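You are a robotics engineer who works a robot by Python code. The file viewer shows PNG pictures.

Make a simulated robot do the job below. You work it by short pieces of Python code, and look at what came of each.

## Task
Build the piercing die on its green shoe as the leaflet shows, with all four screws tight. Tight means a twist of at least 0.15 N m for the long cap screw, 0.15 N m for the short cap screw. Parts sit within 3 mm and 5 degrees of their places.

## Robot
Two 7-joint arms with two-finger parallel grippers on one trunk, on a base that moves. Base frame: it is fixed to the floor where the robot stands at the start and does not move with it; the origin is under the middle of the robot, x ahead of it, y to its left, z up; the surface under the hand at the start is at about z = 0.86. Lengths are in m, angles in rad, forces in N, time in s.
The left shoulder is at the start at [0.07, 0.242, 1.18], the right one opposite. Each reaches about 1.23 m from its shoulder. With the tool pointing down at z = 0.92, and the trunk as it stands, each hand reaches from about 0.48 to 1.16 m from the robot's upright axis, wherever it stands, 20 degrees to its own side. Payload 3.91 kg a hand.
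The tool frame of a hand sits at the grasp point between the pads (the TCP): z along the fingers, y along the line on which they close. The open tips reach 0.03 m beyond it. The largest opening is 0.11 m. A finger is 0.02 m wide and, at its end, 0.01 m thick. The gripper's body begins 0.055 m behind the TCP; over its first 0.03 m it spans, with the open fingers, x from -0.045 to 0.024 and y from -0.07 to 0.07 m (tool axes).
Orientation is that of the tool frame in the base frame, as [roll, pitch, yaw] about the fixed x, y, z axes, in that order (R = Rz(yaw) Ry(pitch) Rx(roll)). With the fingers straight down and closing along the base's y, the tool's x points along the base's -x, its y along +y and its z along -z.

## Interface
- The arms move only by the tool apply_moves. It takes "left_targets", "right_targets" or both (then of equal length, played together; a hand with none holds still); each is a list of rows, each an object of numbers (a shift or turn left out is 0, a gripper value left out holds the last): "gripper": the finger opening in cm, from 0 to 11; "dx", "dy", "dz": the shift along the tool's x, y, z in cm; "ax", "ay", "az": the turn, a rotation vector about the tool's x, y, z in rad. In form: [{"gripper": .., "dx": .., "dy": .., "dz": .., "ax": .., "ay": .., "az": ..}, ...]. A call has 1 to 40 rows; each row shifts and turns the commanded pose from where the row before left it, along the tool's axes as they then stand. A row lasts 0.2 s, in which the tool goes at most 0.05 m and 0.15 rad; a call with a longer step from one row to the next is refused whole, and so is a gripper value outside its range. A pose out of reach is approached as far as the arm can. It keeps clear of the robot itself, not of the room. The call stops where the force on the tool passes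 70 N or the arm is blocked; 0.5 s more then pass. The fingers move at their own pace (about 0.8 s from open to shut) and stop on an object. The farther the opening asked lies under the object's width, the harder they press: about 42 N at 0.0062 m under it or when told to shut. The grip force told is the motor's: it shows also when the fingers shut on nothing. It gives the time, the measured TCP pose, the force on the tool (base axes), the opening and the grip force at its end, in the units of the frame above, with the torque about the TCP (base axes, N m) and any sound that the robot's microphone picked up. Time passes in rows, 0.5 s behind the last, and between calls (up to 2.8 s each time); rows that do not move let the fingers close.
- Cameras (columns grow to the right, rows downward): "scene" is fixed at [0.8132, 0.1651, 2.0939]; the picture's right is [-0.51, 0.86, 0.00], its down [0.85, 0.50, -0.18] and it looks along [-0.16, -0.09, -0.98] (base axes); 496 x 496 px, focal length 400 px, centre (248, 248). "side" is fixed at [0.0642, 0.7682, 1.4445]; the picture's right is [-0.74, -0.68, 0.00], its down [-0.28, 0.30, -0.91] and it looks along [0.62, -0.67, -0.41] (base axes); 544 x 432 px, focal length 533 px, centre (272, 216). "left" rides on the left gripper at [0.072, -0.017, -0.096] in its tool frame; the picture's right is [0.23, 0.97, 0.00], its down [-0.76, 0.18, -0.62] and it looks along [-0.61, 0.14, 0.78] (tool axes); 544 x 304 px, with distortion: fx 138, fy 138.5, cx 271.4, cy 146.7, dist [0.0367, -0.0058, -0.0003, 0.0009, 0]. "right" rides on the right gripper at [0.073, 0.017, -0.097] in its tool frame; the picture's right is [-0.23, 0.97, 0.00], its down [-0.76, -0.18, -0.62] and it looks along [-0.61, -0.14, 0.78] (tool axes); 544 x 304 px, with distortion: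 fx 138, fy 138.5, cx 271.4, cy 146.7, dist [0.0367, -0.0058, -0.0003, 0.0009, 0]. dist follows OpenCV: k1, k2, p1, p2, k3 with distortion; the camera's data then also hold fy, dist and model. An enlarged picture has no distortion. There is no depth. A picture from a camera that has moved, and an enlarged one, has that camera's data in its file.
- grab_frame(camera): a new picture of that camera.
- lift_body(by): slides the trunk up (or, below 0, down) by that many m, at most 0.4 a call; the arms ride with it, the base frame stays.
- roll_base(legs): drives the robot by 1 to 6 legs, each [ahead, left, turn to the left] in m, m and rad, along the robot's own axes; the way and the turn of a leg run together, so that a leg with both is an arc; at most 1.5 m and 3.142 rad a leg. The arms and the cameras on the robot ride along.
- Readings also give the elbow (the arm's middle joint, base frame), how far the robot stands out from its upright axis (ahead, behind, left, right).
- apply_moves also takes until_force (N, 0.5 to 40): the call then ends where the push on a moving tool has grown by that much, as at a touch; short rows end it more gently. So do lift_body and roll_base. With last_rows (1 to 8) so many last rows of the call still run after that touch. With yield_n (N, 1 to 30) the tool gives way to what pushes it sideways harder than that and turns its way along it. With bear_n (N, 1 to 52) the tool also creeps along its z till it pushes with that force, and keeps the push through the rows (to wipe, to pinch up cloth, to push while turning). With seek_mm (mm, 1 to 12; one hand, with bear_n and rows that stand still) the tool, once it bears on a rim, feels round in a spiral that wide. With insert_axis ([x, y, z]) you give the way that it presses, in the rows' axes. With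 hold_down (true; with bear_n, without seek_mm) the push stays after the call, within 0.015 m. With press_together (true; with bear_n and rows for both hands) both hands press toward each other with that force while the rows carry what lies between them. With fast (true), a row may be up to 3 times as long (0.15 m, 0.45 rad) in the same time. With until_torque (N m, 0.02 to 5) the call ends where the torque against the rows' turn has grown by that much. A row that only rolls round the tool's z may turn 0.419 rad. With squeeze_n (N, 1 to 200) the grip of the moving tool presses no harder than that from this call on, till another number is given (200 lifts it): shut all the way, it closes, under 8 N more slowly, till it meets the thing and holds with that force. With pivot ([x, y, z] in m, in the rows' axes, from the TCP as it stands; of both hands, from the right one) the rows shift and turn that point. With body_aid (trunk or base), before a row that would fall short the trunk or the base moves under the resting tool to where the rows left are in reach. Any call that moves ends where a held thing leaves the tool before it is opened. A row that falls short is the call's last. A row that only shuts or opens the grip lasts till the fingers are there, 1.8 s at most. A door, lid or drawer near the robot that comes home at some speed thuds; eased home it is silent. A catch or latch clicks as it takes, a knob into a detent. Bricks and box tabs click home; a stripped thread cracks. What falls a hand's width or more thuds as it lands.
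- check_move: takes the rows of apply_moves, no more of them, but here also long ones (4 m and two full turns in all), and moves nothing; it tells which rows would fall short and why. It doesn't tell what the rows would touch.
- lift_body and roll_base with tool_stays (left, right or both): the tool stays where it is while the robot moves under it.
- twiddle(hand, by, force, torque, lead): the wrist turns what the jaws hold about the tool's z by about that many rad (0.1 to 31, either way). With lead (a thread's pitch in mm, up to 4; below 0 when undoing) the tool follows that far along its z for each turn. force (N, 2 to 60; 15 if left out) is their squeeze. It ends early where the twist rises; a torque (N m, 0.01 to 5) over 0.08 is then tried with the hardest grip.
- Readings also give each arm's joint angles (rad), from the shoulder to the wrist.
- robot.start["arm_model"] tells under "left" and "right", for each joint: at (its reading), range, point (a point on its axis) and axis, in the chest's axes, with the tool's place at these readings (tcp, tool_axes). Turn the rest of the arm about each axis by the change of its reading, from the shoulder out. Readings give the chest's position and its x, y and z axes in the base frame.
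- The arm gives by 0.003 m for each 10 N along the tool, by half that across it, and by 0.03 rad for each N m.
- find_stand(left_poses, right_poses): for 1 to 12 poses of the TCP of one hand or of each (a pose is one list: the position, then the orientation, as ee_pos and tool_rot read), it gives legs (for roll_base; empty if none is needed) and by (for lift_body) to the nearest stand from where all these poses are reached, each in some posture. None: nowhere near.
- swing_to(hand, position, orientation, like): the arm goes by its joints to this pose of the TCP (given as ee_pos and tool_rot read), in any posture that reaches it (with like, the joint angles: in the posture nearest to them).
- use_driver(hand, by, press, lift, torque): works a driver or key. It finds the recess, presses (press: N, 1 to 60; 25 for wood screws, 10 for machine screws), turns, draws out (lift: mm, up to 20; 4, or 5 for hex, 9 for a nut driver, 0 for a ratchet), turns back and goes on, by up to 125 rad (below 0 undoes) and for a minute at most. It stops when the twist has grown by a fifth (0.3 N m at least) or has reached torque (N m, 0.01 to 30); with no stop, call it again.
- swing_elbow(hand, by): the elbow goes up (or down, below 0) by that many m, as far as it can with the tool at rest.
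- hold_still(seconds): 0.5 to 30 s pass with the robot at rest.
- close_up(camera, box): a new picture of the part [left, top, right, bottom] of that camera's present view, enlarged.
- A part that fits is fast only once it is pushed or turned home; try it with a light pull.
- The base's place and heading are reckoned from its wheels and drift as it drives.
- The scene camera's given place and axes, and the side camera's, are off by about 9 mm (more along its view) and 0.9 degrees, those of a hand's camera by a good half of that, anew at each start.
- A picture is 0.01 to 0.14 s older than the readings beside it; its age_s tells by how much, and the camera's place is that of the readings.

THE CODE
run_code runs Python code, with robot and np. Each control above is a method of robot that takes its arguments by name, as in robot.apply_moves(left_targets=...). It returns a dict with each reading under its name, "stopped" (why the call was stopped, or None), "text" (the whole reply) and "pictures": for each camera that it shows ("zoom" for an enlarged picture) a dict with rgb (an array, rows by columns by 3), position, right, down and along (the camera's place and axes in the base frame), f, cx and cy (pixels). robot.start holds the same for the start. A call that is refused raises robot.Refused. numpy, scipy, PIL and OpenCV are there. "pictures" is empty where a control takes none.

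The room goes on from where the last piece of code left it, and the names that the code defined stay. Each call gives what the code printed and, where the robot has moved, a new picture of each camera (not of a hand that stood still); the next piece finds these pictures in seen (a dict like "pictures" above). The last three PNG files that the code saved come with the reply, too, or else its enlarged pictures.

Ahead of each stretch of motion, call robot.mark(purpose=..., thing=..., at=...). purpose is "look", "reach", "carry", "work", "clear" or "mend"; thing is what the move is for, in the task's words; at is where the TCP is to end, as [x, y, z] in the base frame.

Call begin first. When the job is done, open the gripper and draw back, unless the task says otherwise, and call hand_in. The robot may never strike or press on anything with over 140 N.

Request:
begin()

```text
The code runs in /workdir/runs/start0.
t: 0.0
left_ee_pos: [0.5681, 0.2966, 1.1982]
left_tool_rot: [3.141, -0.002, 3.141]
left_contact_force: [0.2, 0.6, -0.3]
left_moment: [0.0, 0.01, 0.0]
left_gripper_width: 0.11
left_grip_force: 0.1
left_joint angles: [1.468, 1.061, -0.963, 2.21, 1.85, -2.011, 1.196]
left_elbow: [0.361, 0.6978, 1.1731]
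right_ee_pos: [0.6121, -0.1908, 1.1497]
right_tool_rot: [-3.14, -0.002, -3.141]
right_contact_force: [0.2, -0.2, -0.2]
right_moment: [0.0, -0.01, 0.02]
right_gripper_width: 0.1102
right_grip_force: 0.0
right_joint angles: [1.431, 0.845, -1.044, 2.157, -1.417, 1.97, -1.824]
right_elbow: [0.453, -0.6275, 1.1462]
trunk travel left (down, up): [-0.625, 0.315]
robot x, y, heading: [-0.0016, 0.0006, -0.005]
stands out: [0.668, 0.27, 0.794, 0.718]
chest position: [0.0099, 0.0017, 1.1808]
chest axes: [[1.0, 0.0, -0.0085], [0.0, 1.0, -0.0007], [0.0085, 0.0007, 1.0]]
at 0 s; pictures: scene, right, left, side
```

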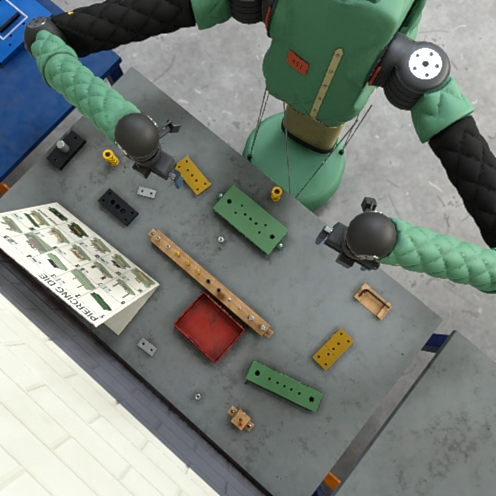

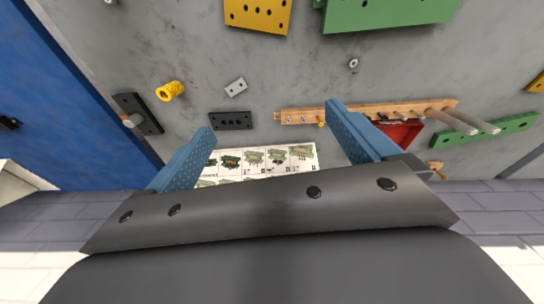

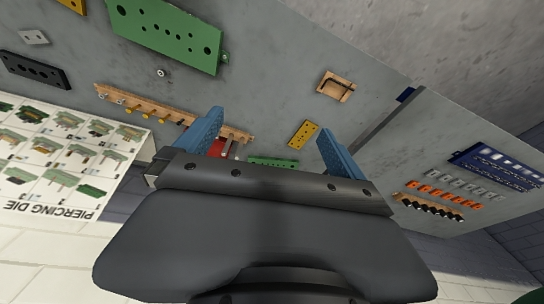

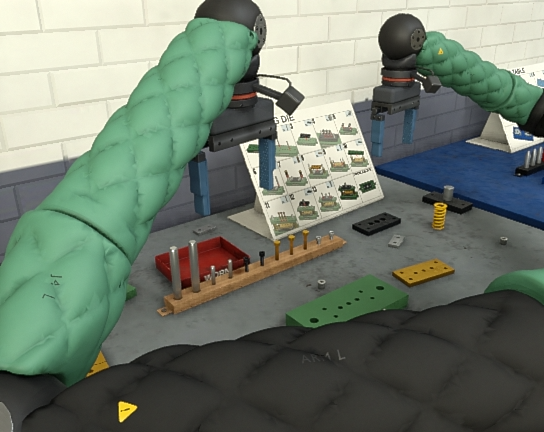

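```python
import numpy as np, cv2, json
from PIL import Image
def save(p,name,scale=1):
    im=Image.fromarray(p['rgb'] if isinstance(p,dict) else p)
    if scale!=1: im=im.resize((int(im.width*scale),int(im.height*scale)),Image.LANCZOS)
    im.save(name)
print(robot.start.keys())
print(robot.start['arm_model'])
r=robot.close_up(camera='scene',box=[0,195,165,340])
print(r['text']); z=r['pictures']['zoom']; print({k:(v.shape if k=='rgb' else v) for k,v in z.items()})
save(np.rot90(z['rgb'],2),'a.png',2)
r=robot.close_up(camera='side',box=[240,95,390,245]); z=r['pictures']['zoom'];save(z,'b.png',2)
r=robot.close_up(camera='left',box=[0,90,160,230]); z=r['pictures']['zoom'];save(np.rot90(z['rgb'],2),'c.png',2)
```

```text
dict_keys(['stopped', 'text', 't', 'left_ee_pos', 'left_tool_rot', 'left_contact_force', 'left_moment', 'left_gripper_width', 'left_grip_force', 'left_joint angles', 'left_elbow', 'right_ee_pos', 'right_tool_rot', 'right_contact_force', 'right_moment', 'right_gripper_width', 'right_grip_force', 'right_joint angles', 'right_elbow', 'trunk travel left (down, up)', 'robot x, y, heading', 'stands out', 'chest position', 'chest axes', 'pictures', 'arm_model'])
{'left': {'at': [1.46852, 1.06099, -0.9629, 2.20976, 1.84953, -2.00992, 1.1952], 'range': [[-1.15192, 2.96706], [-0.40143, 2.56563], [-2.56563, 2.56563], [0.03491, 2.51327], [-2.86234, 2.86234], [-2.00713, 2.00713], [-3.00197, 3.00197]], 'point': [[0.06, 0.155, 0.0014], [0.06, 0.2416, 0.0014], [0.1388, 0.3833, -0.0059], [0.3512, 0.6988, -0.0043], [0.4347, 0.5814, 0.074], [0.5453, 0.2954, 0.2197], [0.5461, 0.2955, 0.1647]], 'axis': [[0.0, -1.0, -0.0007], [0.0936, -0.0007, 0.9956], [-0.4858, -0.8729, 0.0451], [0.4195, -0.2781, -0.8641], [-0.3258, 0.8424, -0.4292], [-0.93, -0.3672, -0.0148], [-0.0155, -0.0012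, 0.9999]], 'slides': [False, False, False, False, False, False, False], 'tcp': [0.5482, 0.2957, 0.0297], 'tool_axes': [[-0.9999, -0.0005, -0.0155], [-0.0005, 1.0, 0.0012], [0.0155, 0.0012, -0.9999]]}, 'right': {'at': [1.431, 0.84526, -1.04423, 2.15653, -1.41703, 1.97065, -1.82457], 'range': [[-1.15192, 2.96706], [-0.40143, 2.56563], [-2.56563, 2.56563], [0.03491, 2.51327], [-2.86234, 2.86234], [-2.00713, 2.00713], [-3.00197, 3.00197]], 'point': [[0.06, -0.1567, 0.0011], [0.06, -0.2434, 0.0011], [0.1667, -0.3647, -0.0131], [0.442, -0.6267, -0.0308], [0.5129, -0.4957, 0.0378], [0.5894, -0.1931, 0.1713], [0.5903, -0.1931, 0.1163]], 'axis': [[0.0, -1.0, -0.0007], [-0.131, 0.0007, -0.9914], [0.6578, -0.7481, -0.0874], [-0.2596, -0.3341, 0.9061], [0.2255, 0.8913, 0.3933], [-0.9677, 0.2516, -0.0153], [0.016, 0.0005, -0.9999]], 'slides': [False, False, False, False, False, False, False], 'tcp': [0.5924, -0.193, -0.0187], 'tool_axes': [[-0.9999, 0.0005, -0.016], [0.0005, 1.0, 0.0005], [0.016, 0.0005, -0.9999]]}}
3.01 times; it has an f, cx and cy of its own
{'position': array([0.8132, 0.1651, 2.0939]), 'right': array([-0.5068,  0.862 ,  0.    ]), 'down': array([ 0.848 ,  0.4986, -0.1799]), 'along': array([-0.1551, -0.0912, -0.9837]), 'f': 1202.8, 'cx': 745.5, 'cy': 189.4, 'age_s': 0.043, 'rgb': (496, 496, 3)}
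at 0 s; pictures: a.png, b.png, c.png
```

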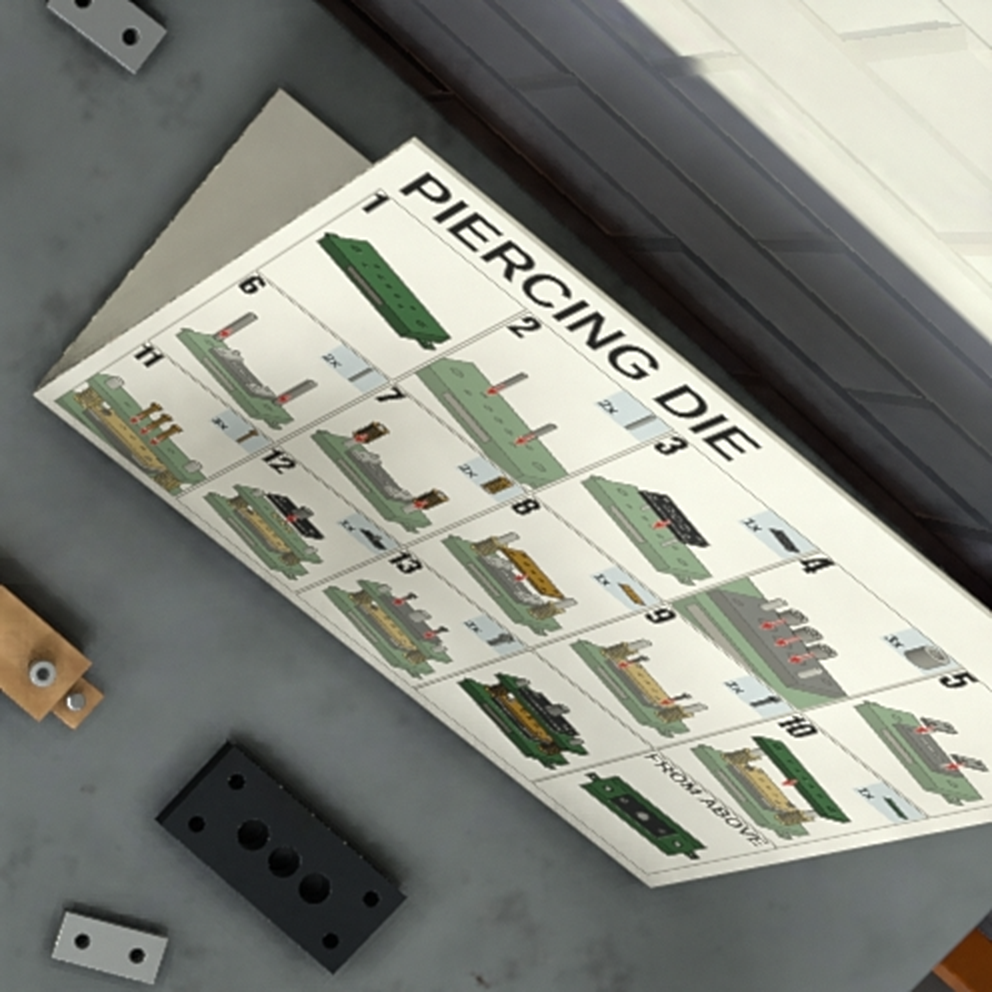

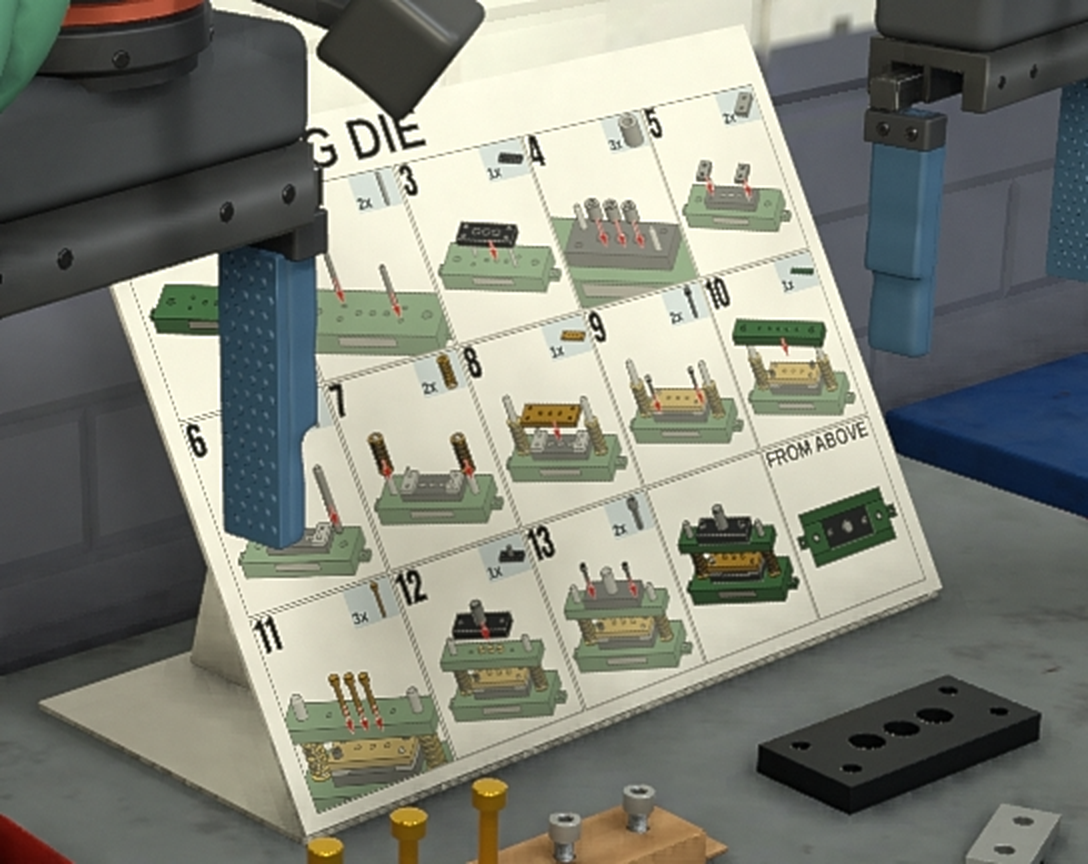

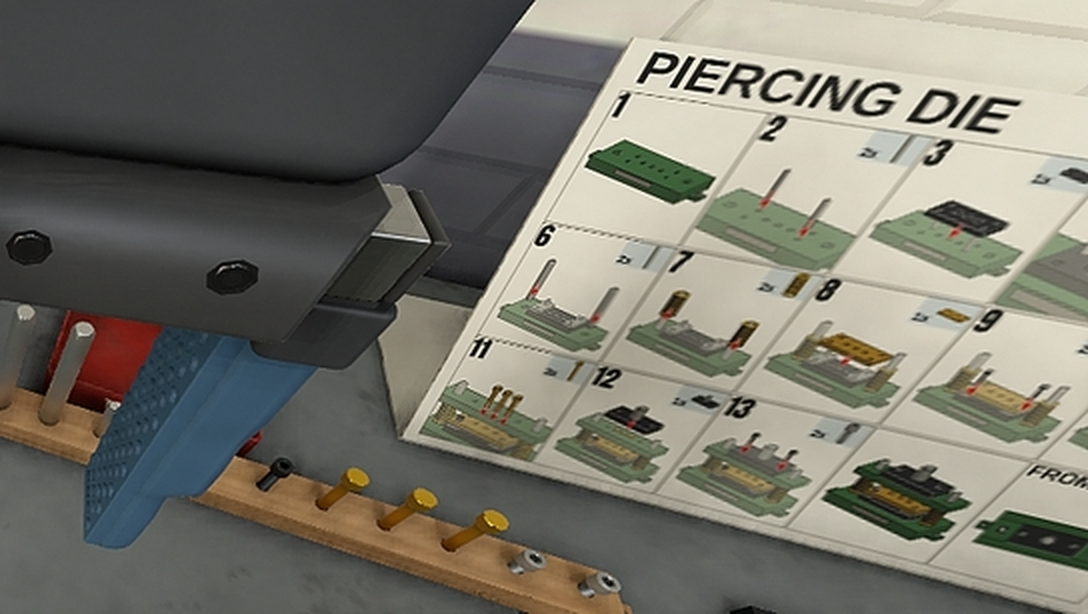

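```python
def zoom(cam,box,name=None,scale=2,rot=0):
    r=robot.close_up(camera=cam,box=[int(b) for b in box]); z=r['pictures']['zoom']
    if name: save(np.ascontiguousarray(np.rot90(z['rgb'],rot)),name,scale)
    return z
zoom('side',[280,112,350,168],'a.png')
zoom('side',[315,100,385,156],'b.png')
zoom('side',[275,135,345,191],'c.png')
```

```text
at 0 s; pictures: a.png, b.png, c.png
```

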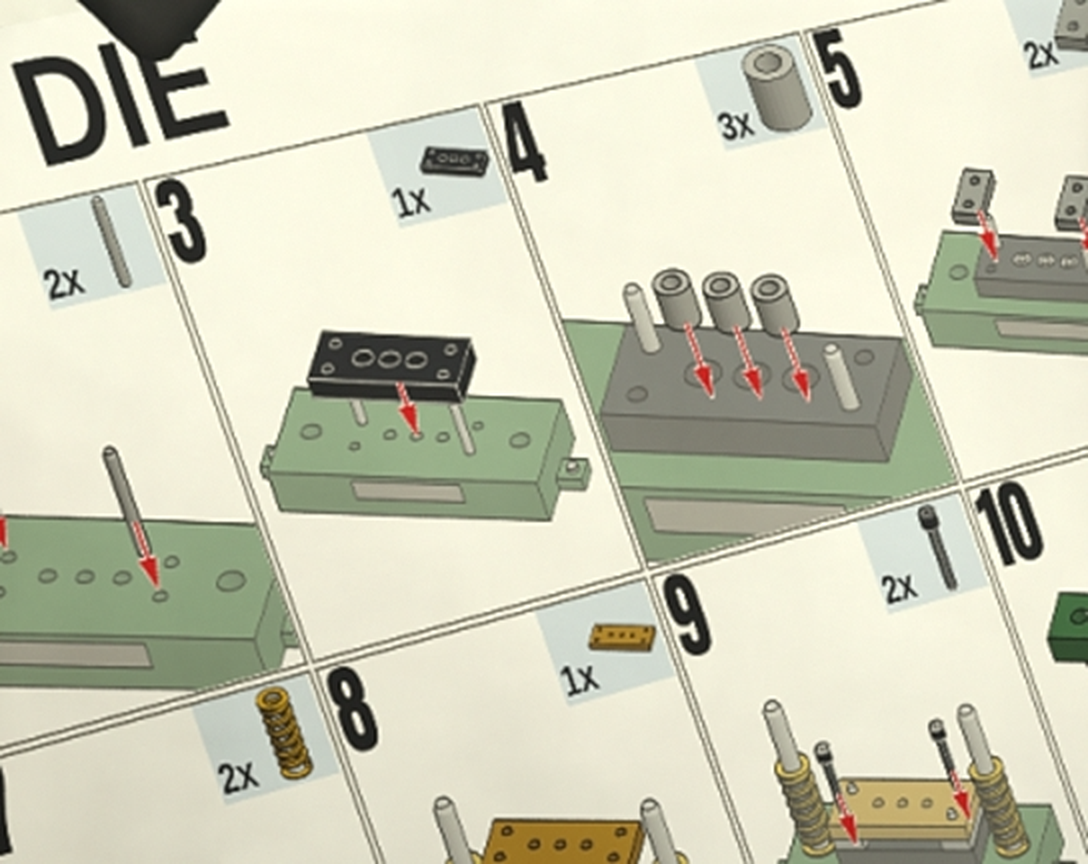

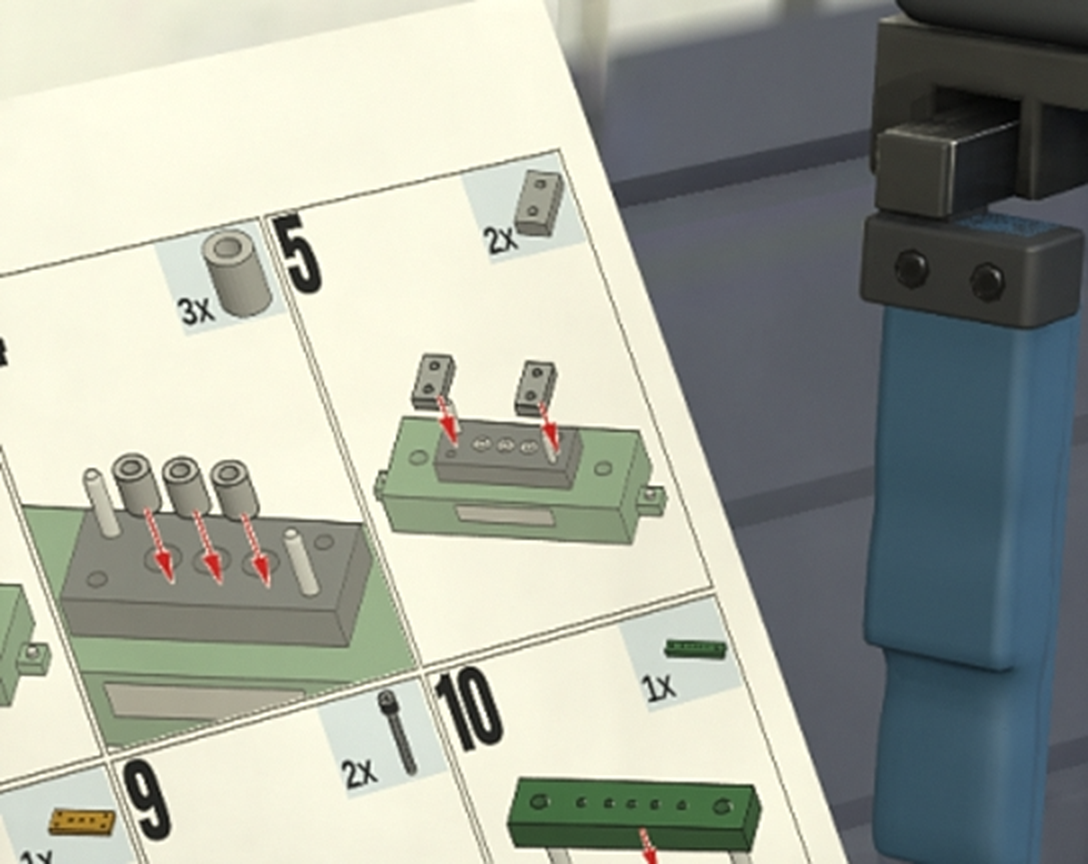

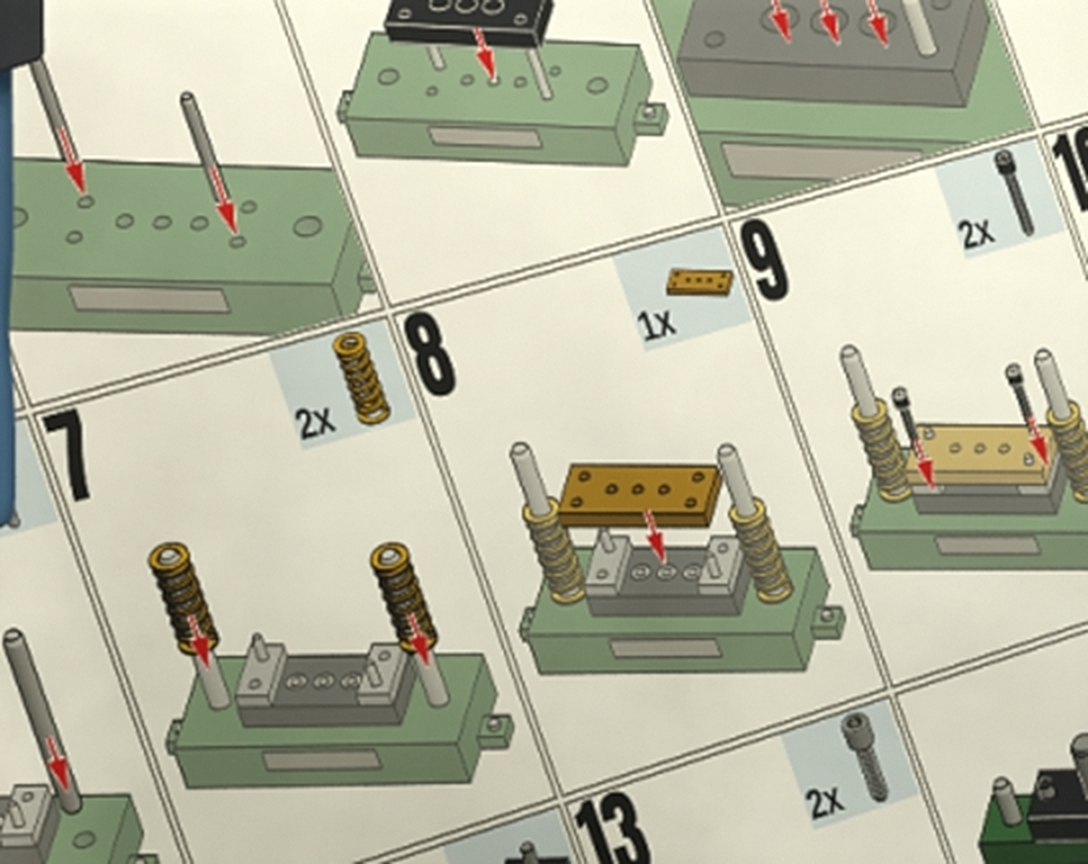

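```python
zoom('side',[315,135,385,191],'a.png')
zoom('side',[265,175,335,236],'b.png')
zoom('side',[315,160,385,216],'c.png')
```

```text
at 0 s; pictures: a.png, b.png, c.png
```

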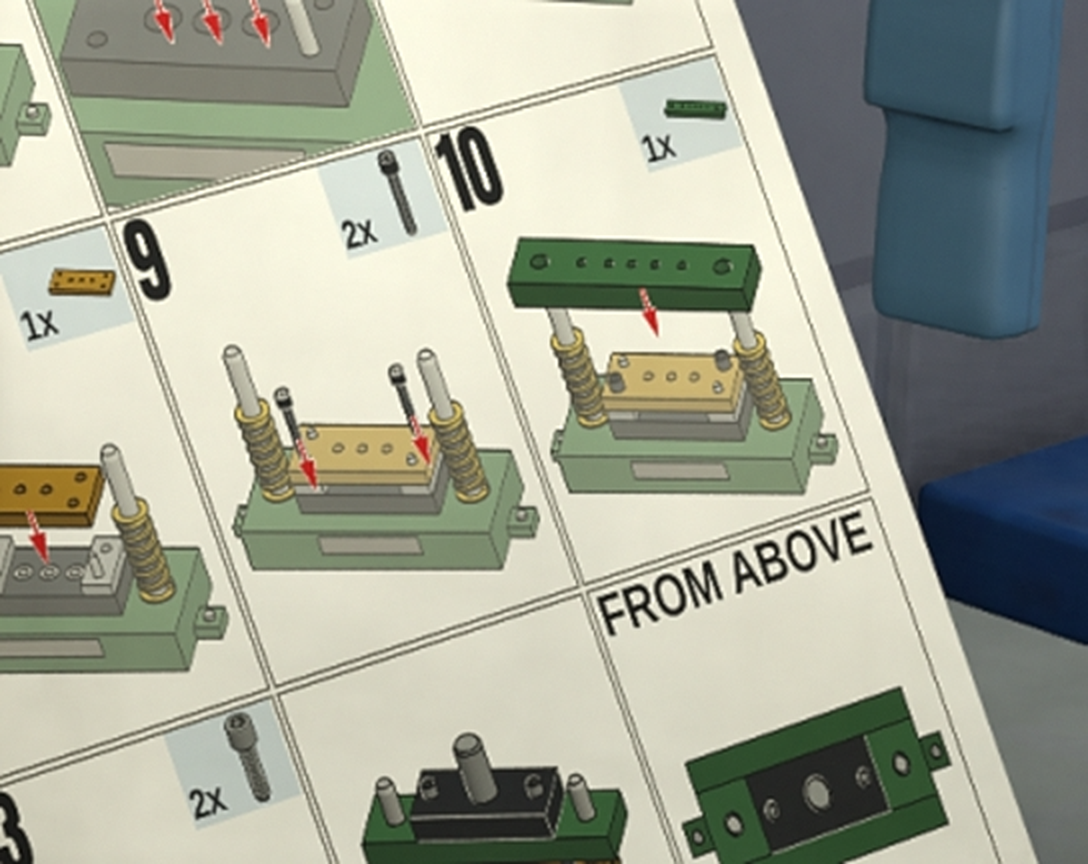

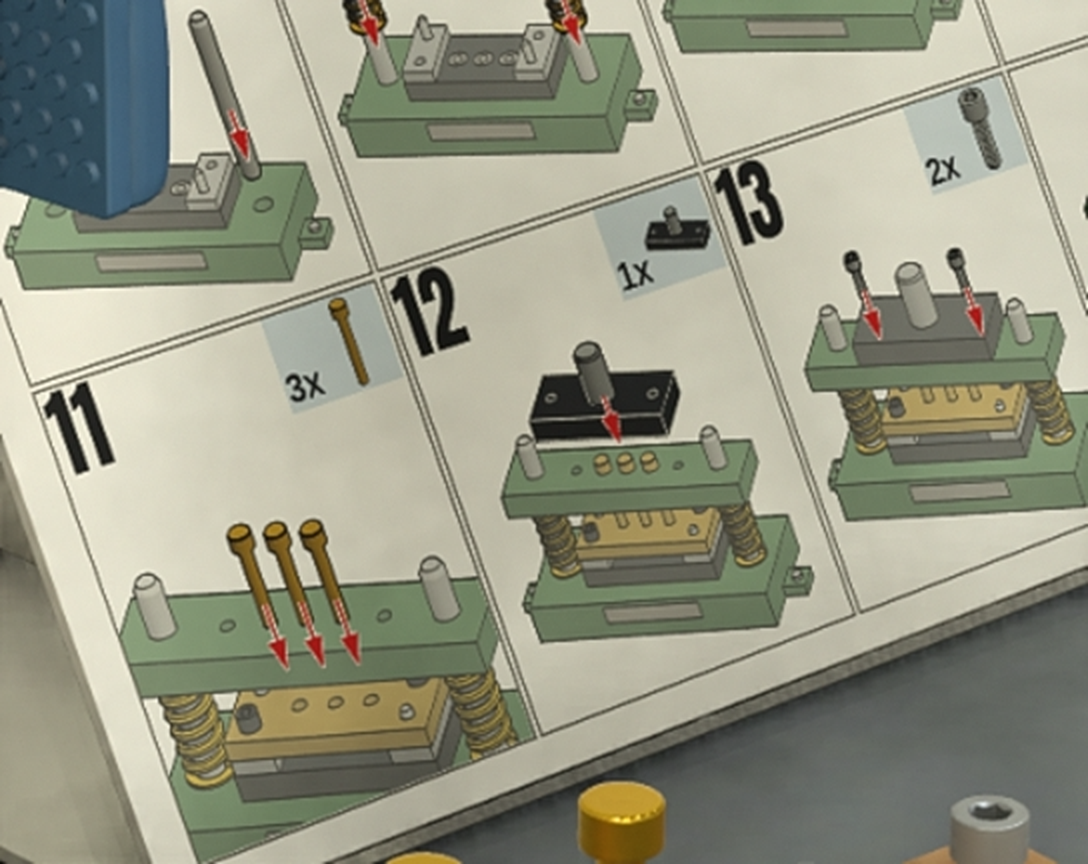

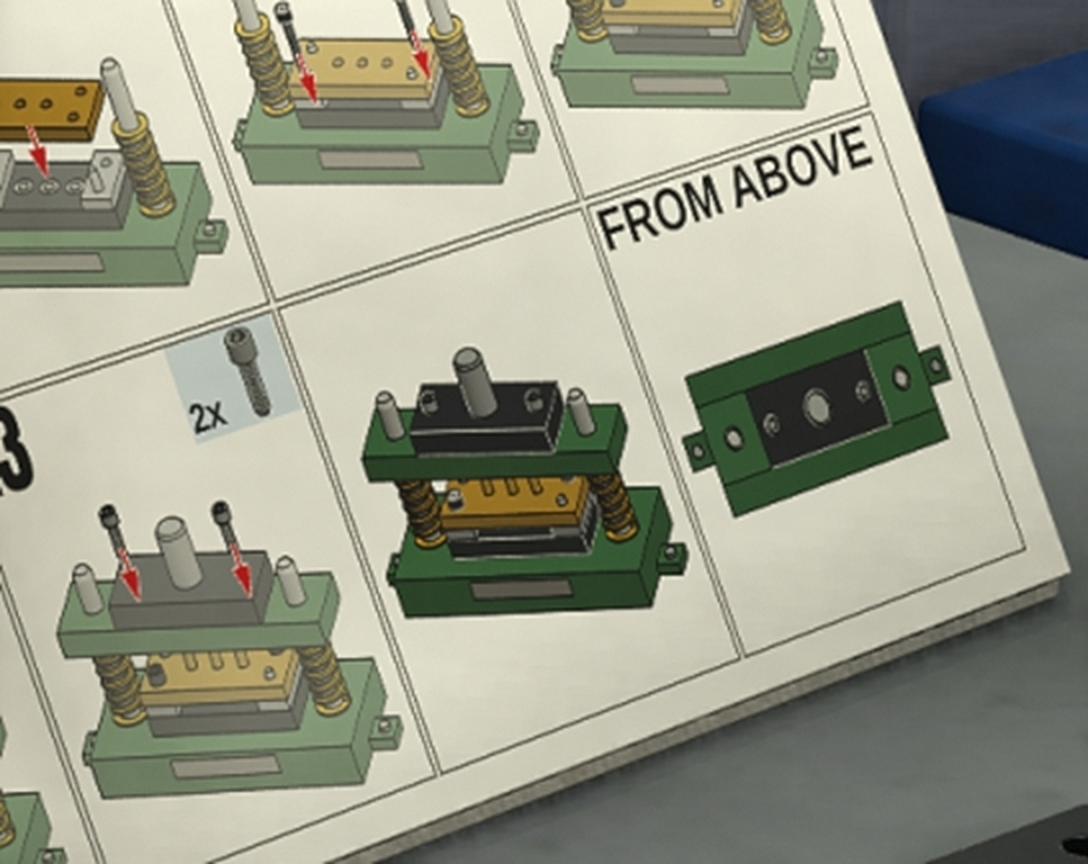

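```python
Z={}
Z['s1']=zoom('scene',[200,170,300,270],'a.png')
Z['s2']=zoom('scene',[135,215,285,365],'b.png')
Z['s3']=zoom('scene',[35,115,215,235],'c.png')
```

```text
at 0 s; pictures: a.png, b.png, c.png
```

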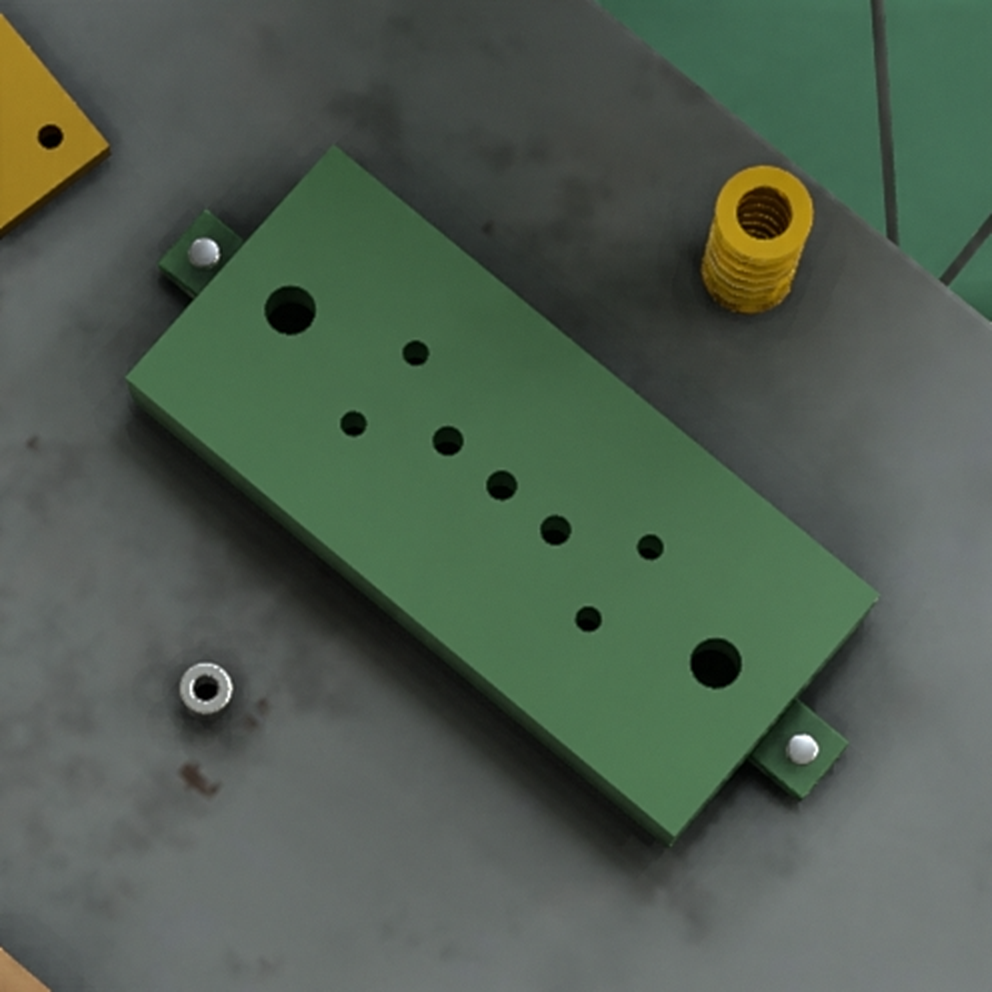

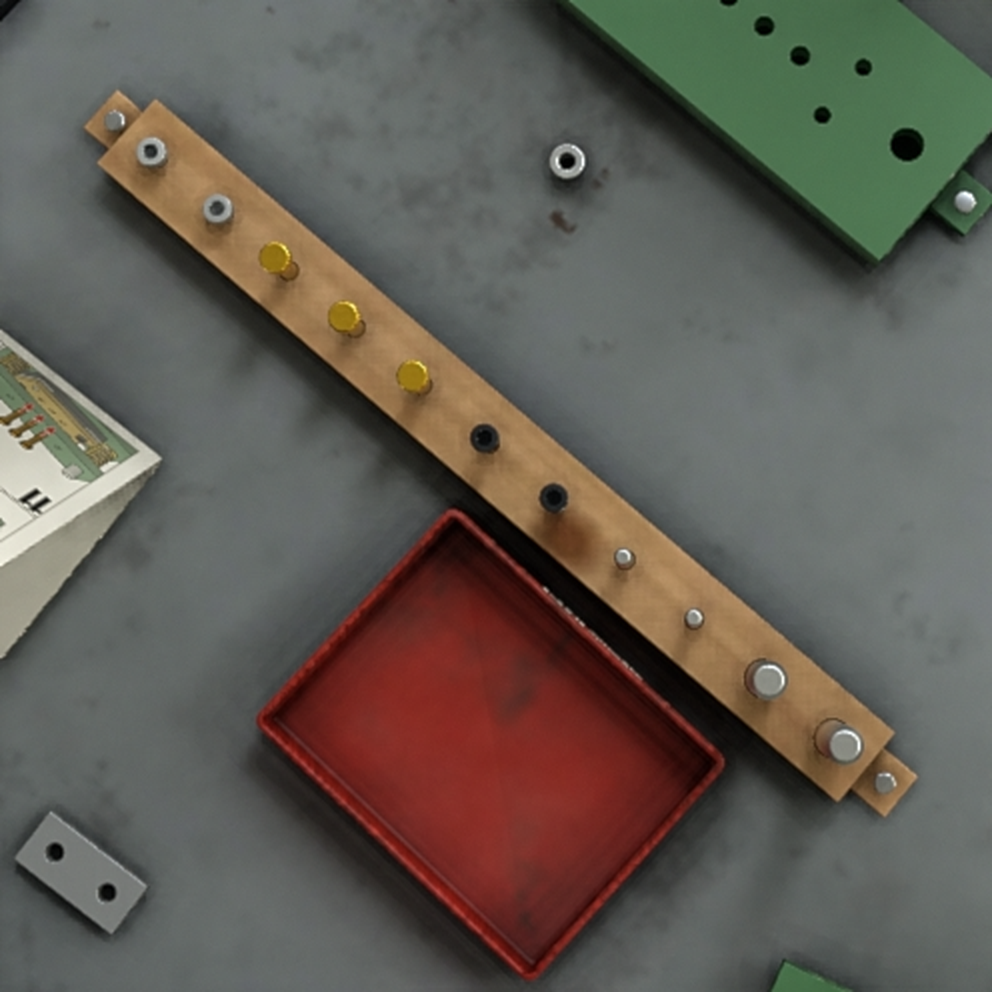

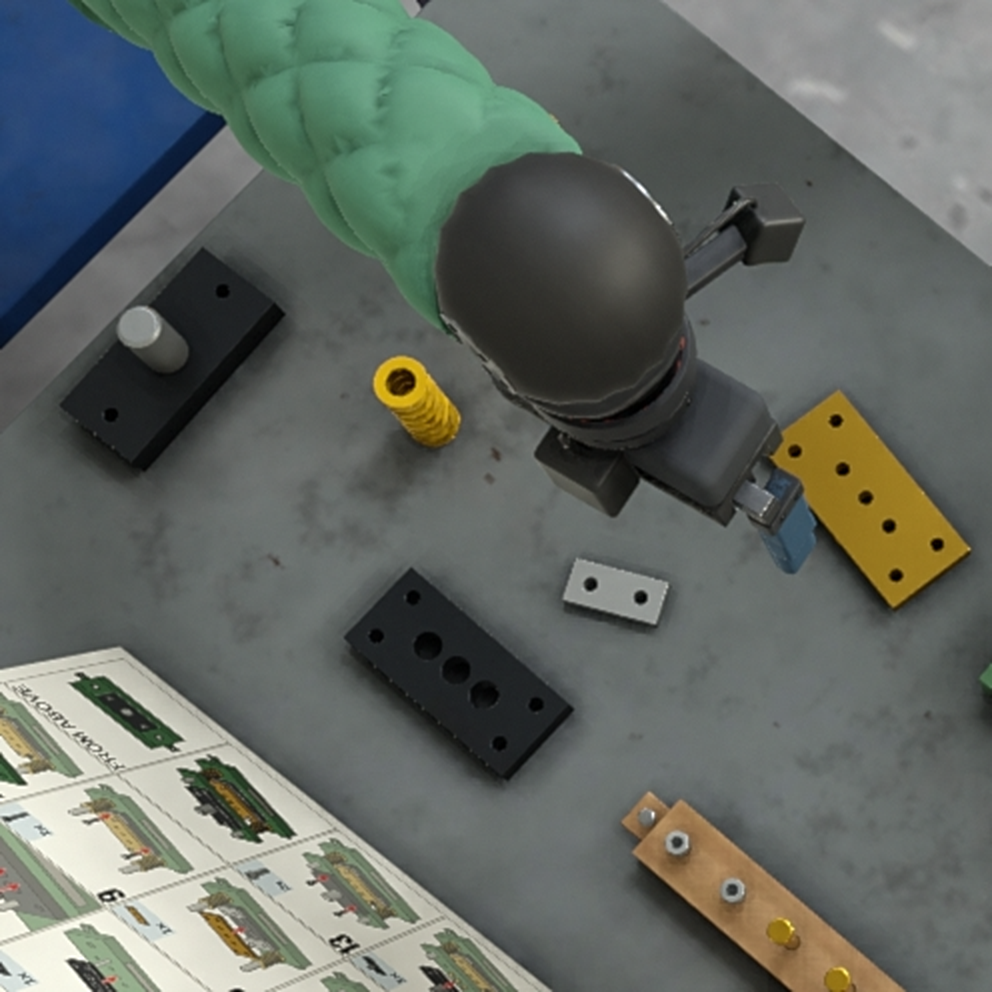

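```python
Z['s4']=zoom('scene',[295,270,405,380],'a.png')
Z['s5']=zoom('scene',[180,340,330,450],'b.png')
Z['d1']=zoom('side',[145,215,355,330],'c.png')
```

```text
at 0 s; pictures: a.png, b.png, c.png
```

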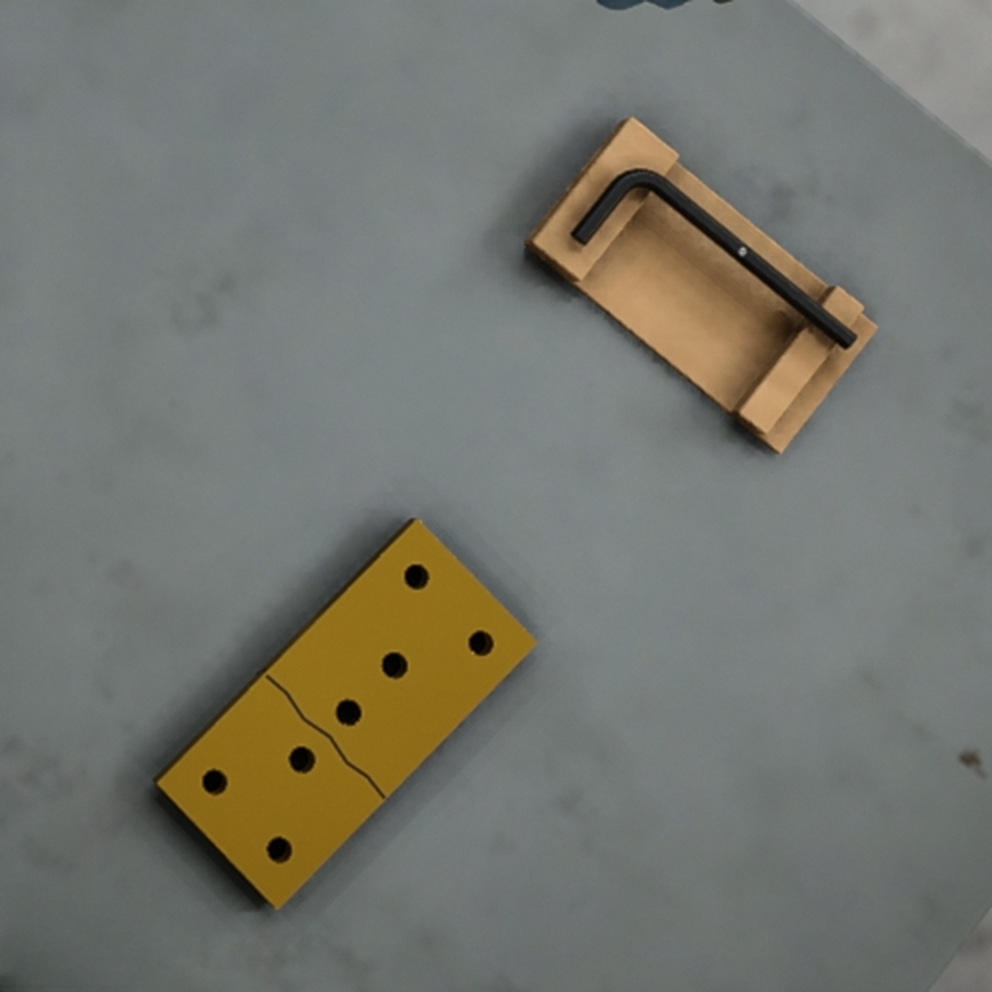

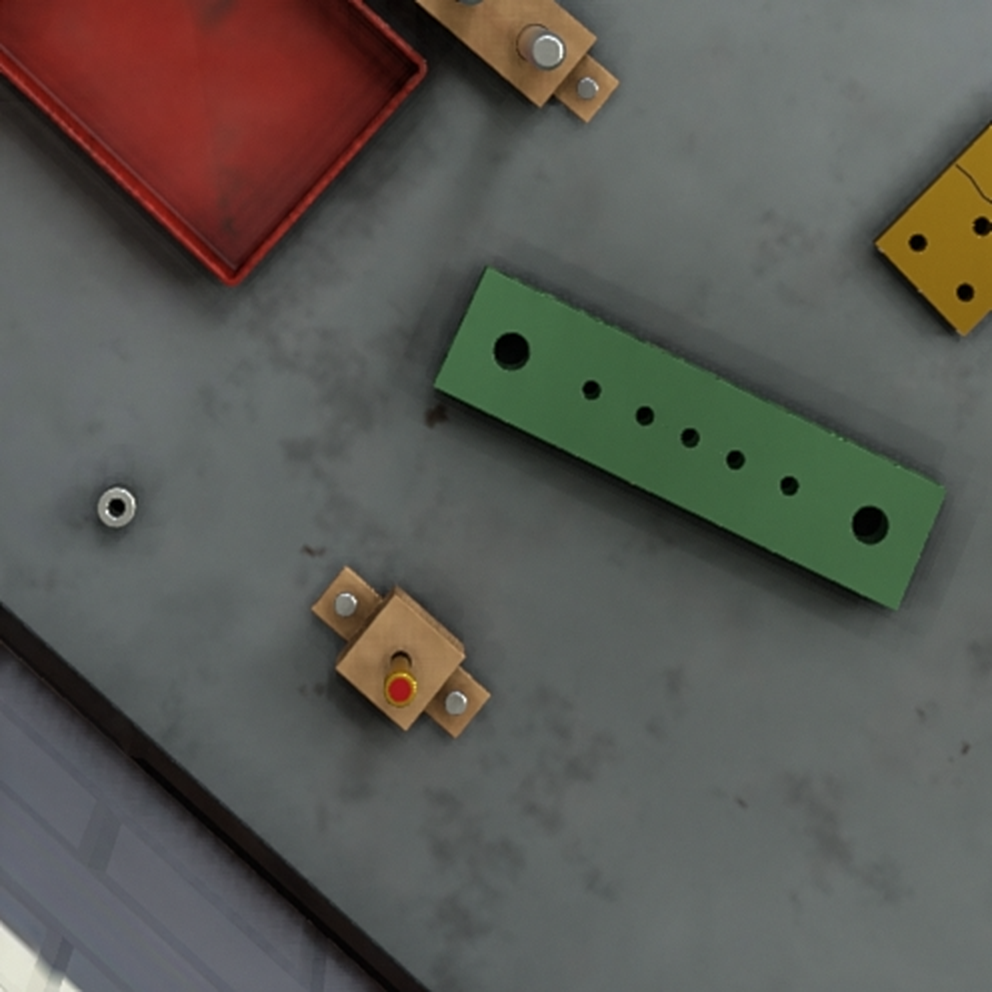

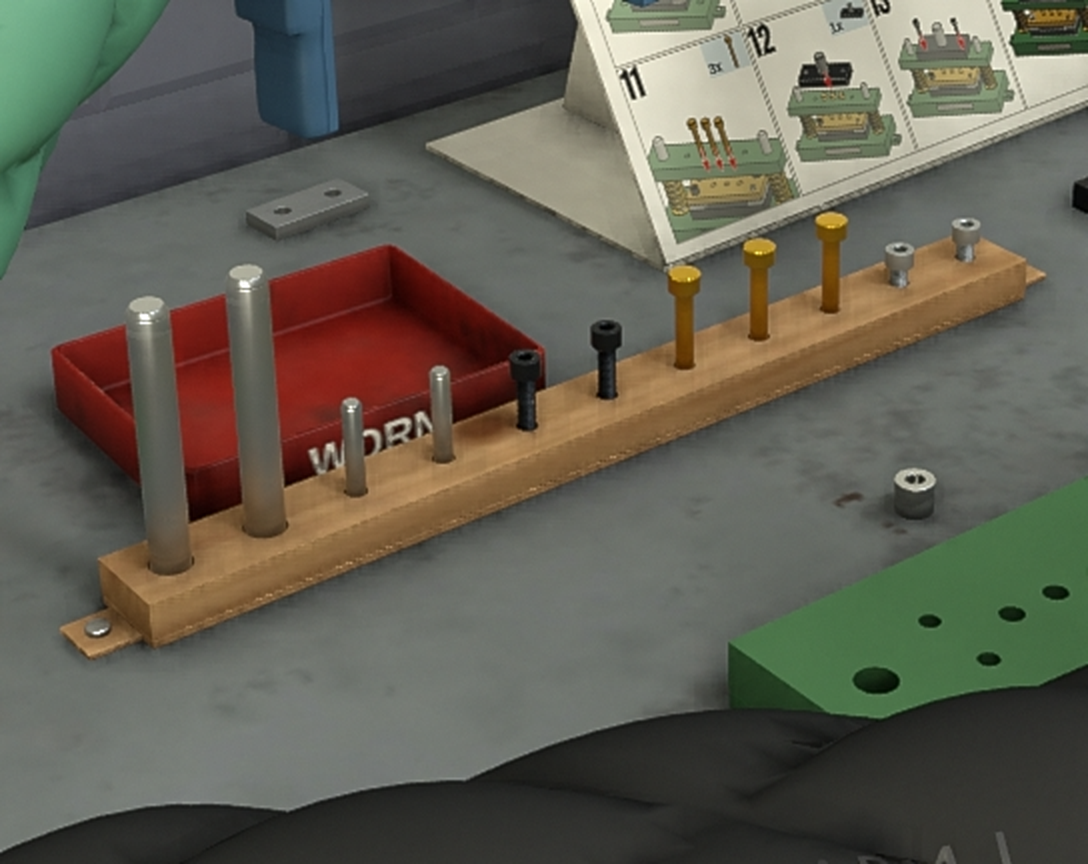

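```python
Z['d2']=zoom('side',[340,170,530,300],'a.png')
Z['r1']=zoom('right',[90,0,370,150],'b.png')
Z['l1']=zoom('left',[80,0,280,150],'c.png')
for k in ['r1','l1']: print({a:b for a,b in Z[k].items() if a!='rgb'})
print({a:b for a,b in robot.start['pictures']['right'].items() if a!='rgb'})
print({k:v for k,v in robot.start.items() if k not in ('pictures','arm_model','text')})
```

```text
{'position': array([ 0.5392, -0.1737,  1.2474]), 'right': array([ 0.2288,  0.9734, -0.002 ]), 'down': array([ 0.7615, -0.1778,  0.6234]), 'along': array([ 0.6065, -0.1442, -0.782 ]), 'f': 276.9, 'cx': 349.7, 'cy': 291.9, 'age_s': 0.016}
{'position': array([0.4971, 0.2811, 1.2927]), 'right': array([-0.2286,  0.9735, -0.0019]), 'down': array([0.7621, 0.1801, 0.6219]), 'along': array([ 0.6058,  0.1406, -0.7831]), 'f': 292.9, 'cx': 457.5, 'cy': 300.2, 'age_s': 0.019}
{'position': array([ 0.5392, -0.1737,  1.2474]), 'right': array([ 0.2288,  0.9734, -0.002 ]), 'down': array([ 0.7615, -0.1778,  0.6234]), 'along': array([ 0.6065, -0.1442, -0.782 ]), 'f': 138.0, 'cx': 271.4, 'cy': 146.7, 'fy': 138.5, 'dist': array([ 0.0367, -0.0058, -0.0003,  0.0009,  0.    ]), 'model': 'radial', 'age_s': 0.016}
{'stopped': None, 't': 0.0, 'left_ee_pos': [0.5681, 0.2966, 1.1982], 'left_tool_rot': [3.141, -0.002, 3.141], 'left_contact_force': [0.2, 0.6, -0.3], 'left_moment': [0.0, 0.01, 0.0], 'left_gripper_width': 0.11, 'left_grip_force': 0.1, 'left_joint angles': [1.468, 1.061, -0.963, 2.21, 1.85, -2.011, 1.196], 'left_elbow': [0.361, 0.6978, 1.1731], 'right_ee_pos': [0.6121, -0.1908, 1.1497], 'right_tool_rot': [-3.14, -0.002, -3.141], 'right_contact_force': [0.2, -0.2, -0.2], 'right_moment': [0.0, -0.01, 0.02], 'right_gripper_width': 0.1102, 'right_grip_force': 0.0, 'right_joint angles': [1.431, 0.845, -1.044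, 2.157, -1.417, 1.97, -1.824], 'right_elbow': [0.453, -0.6275, 1.1462], 'trunk travel left (down, up)': [-0.625, 0.315], 'robot x, y, heading': [-0.0016, 0.0006, -0.005], 'stands out': [0.668, 0.27, 0.794, 0.718], 'chest position': [0.0099, 0.0017, 1.1808], 'chest axes': [[1.0, 0.0, -0.0085], [0.0, 1.0, -0.0007], [0.0085, 0.0007, 1.0]]}
at 0 s; pictures: a.png, b.png, c.png
```

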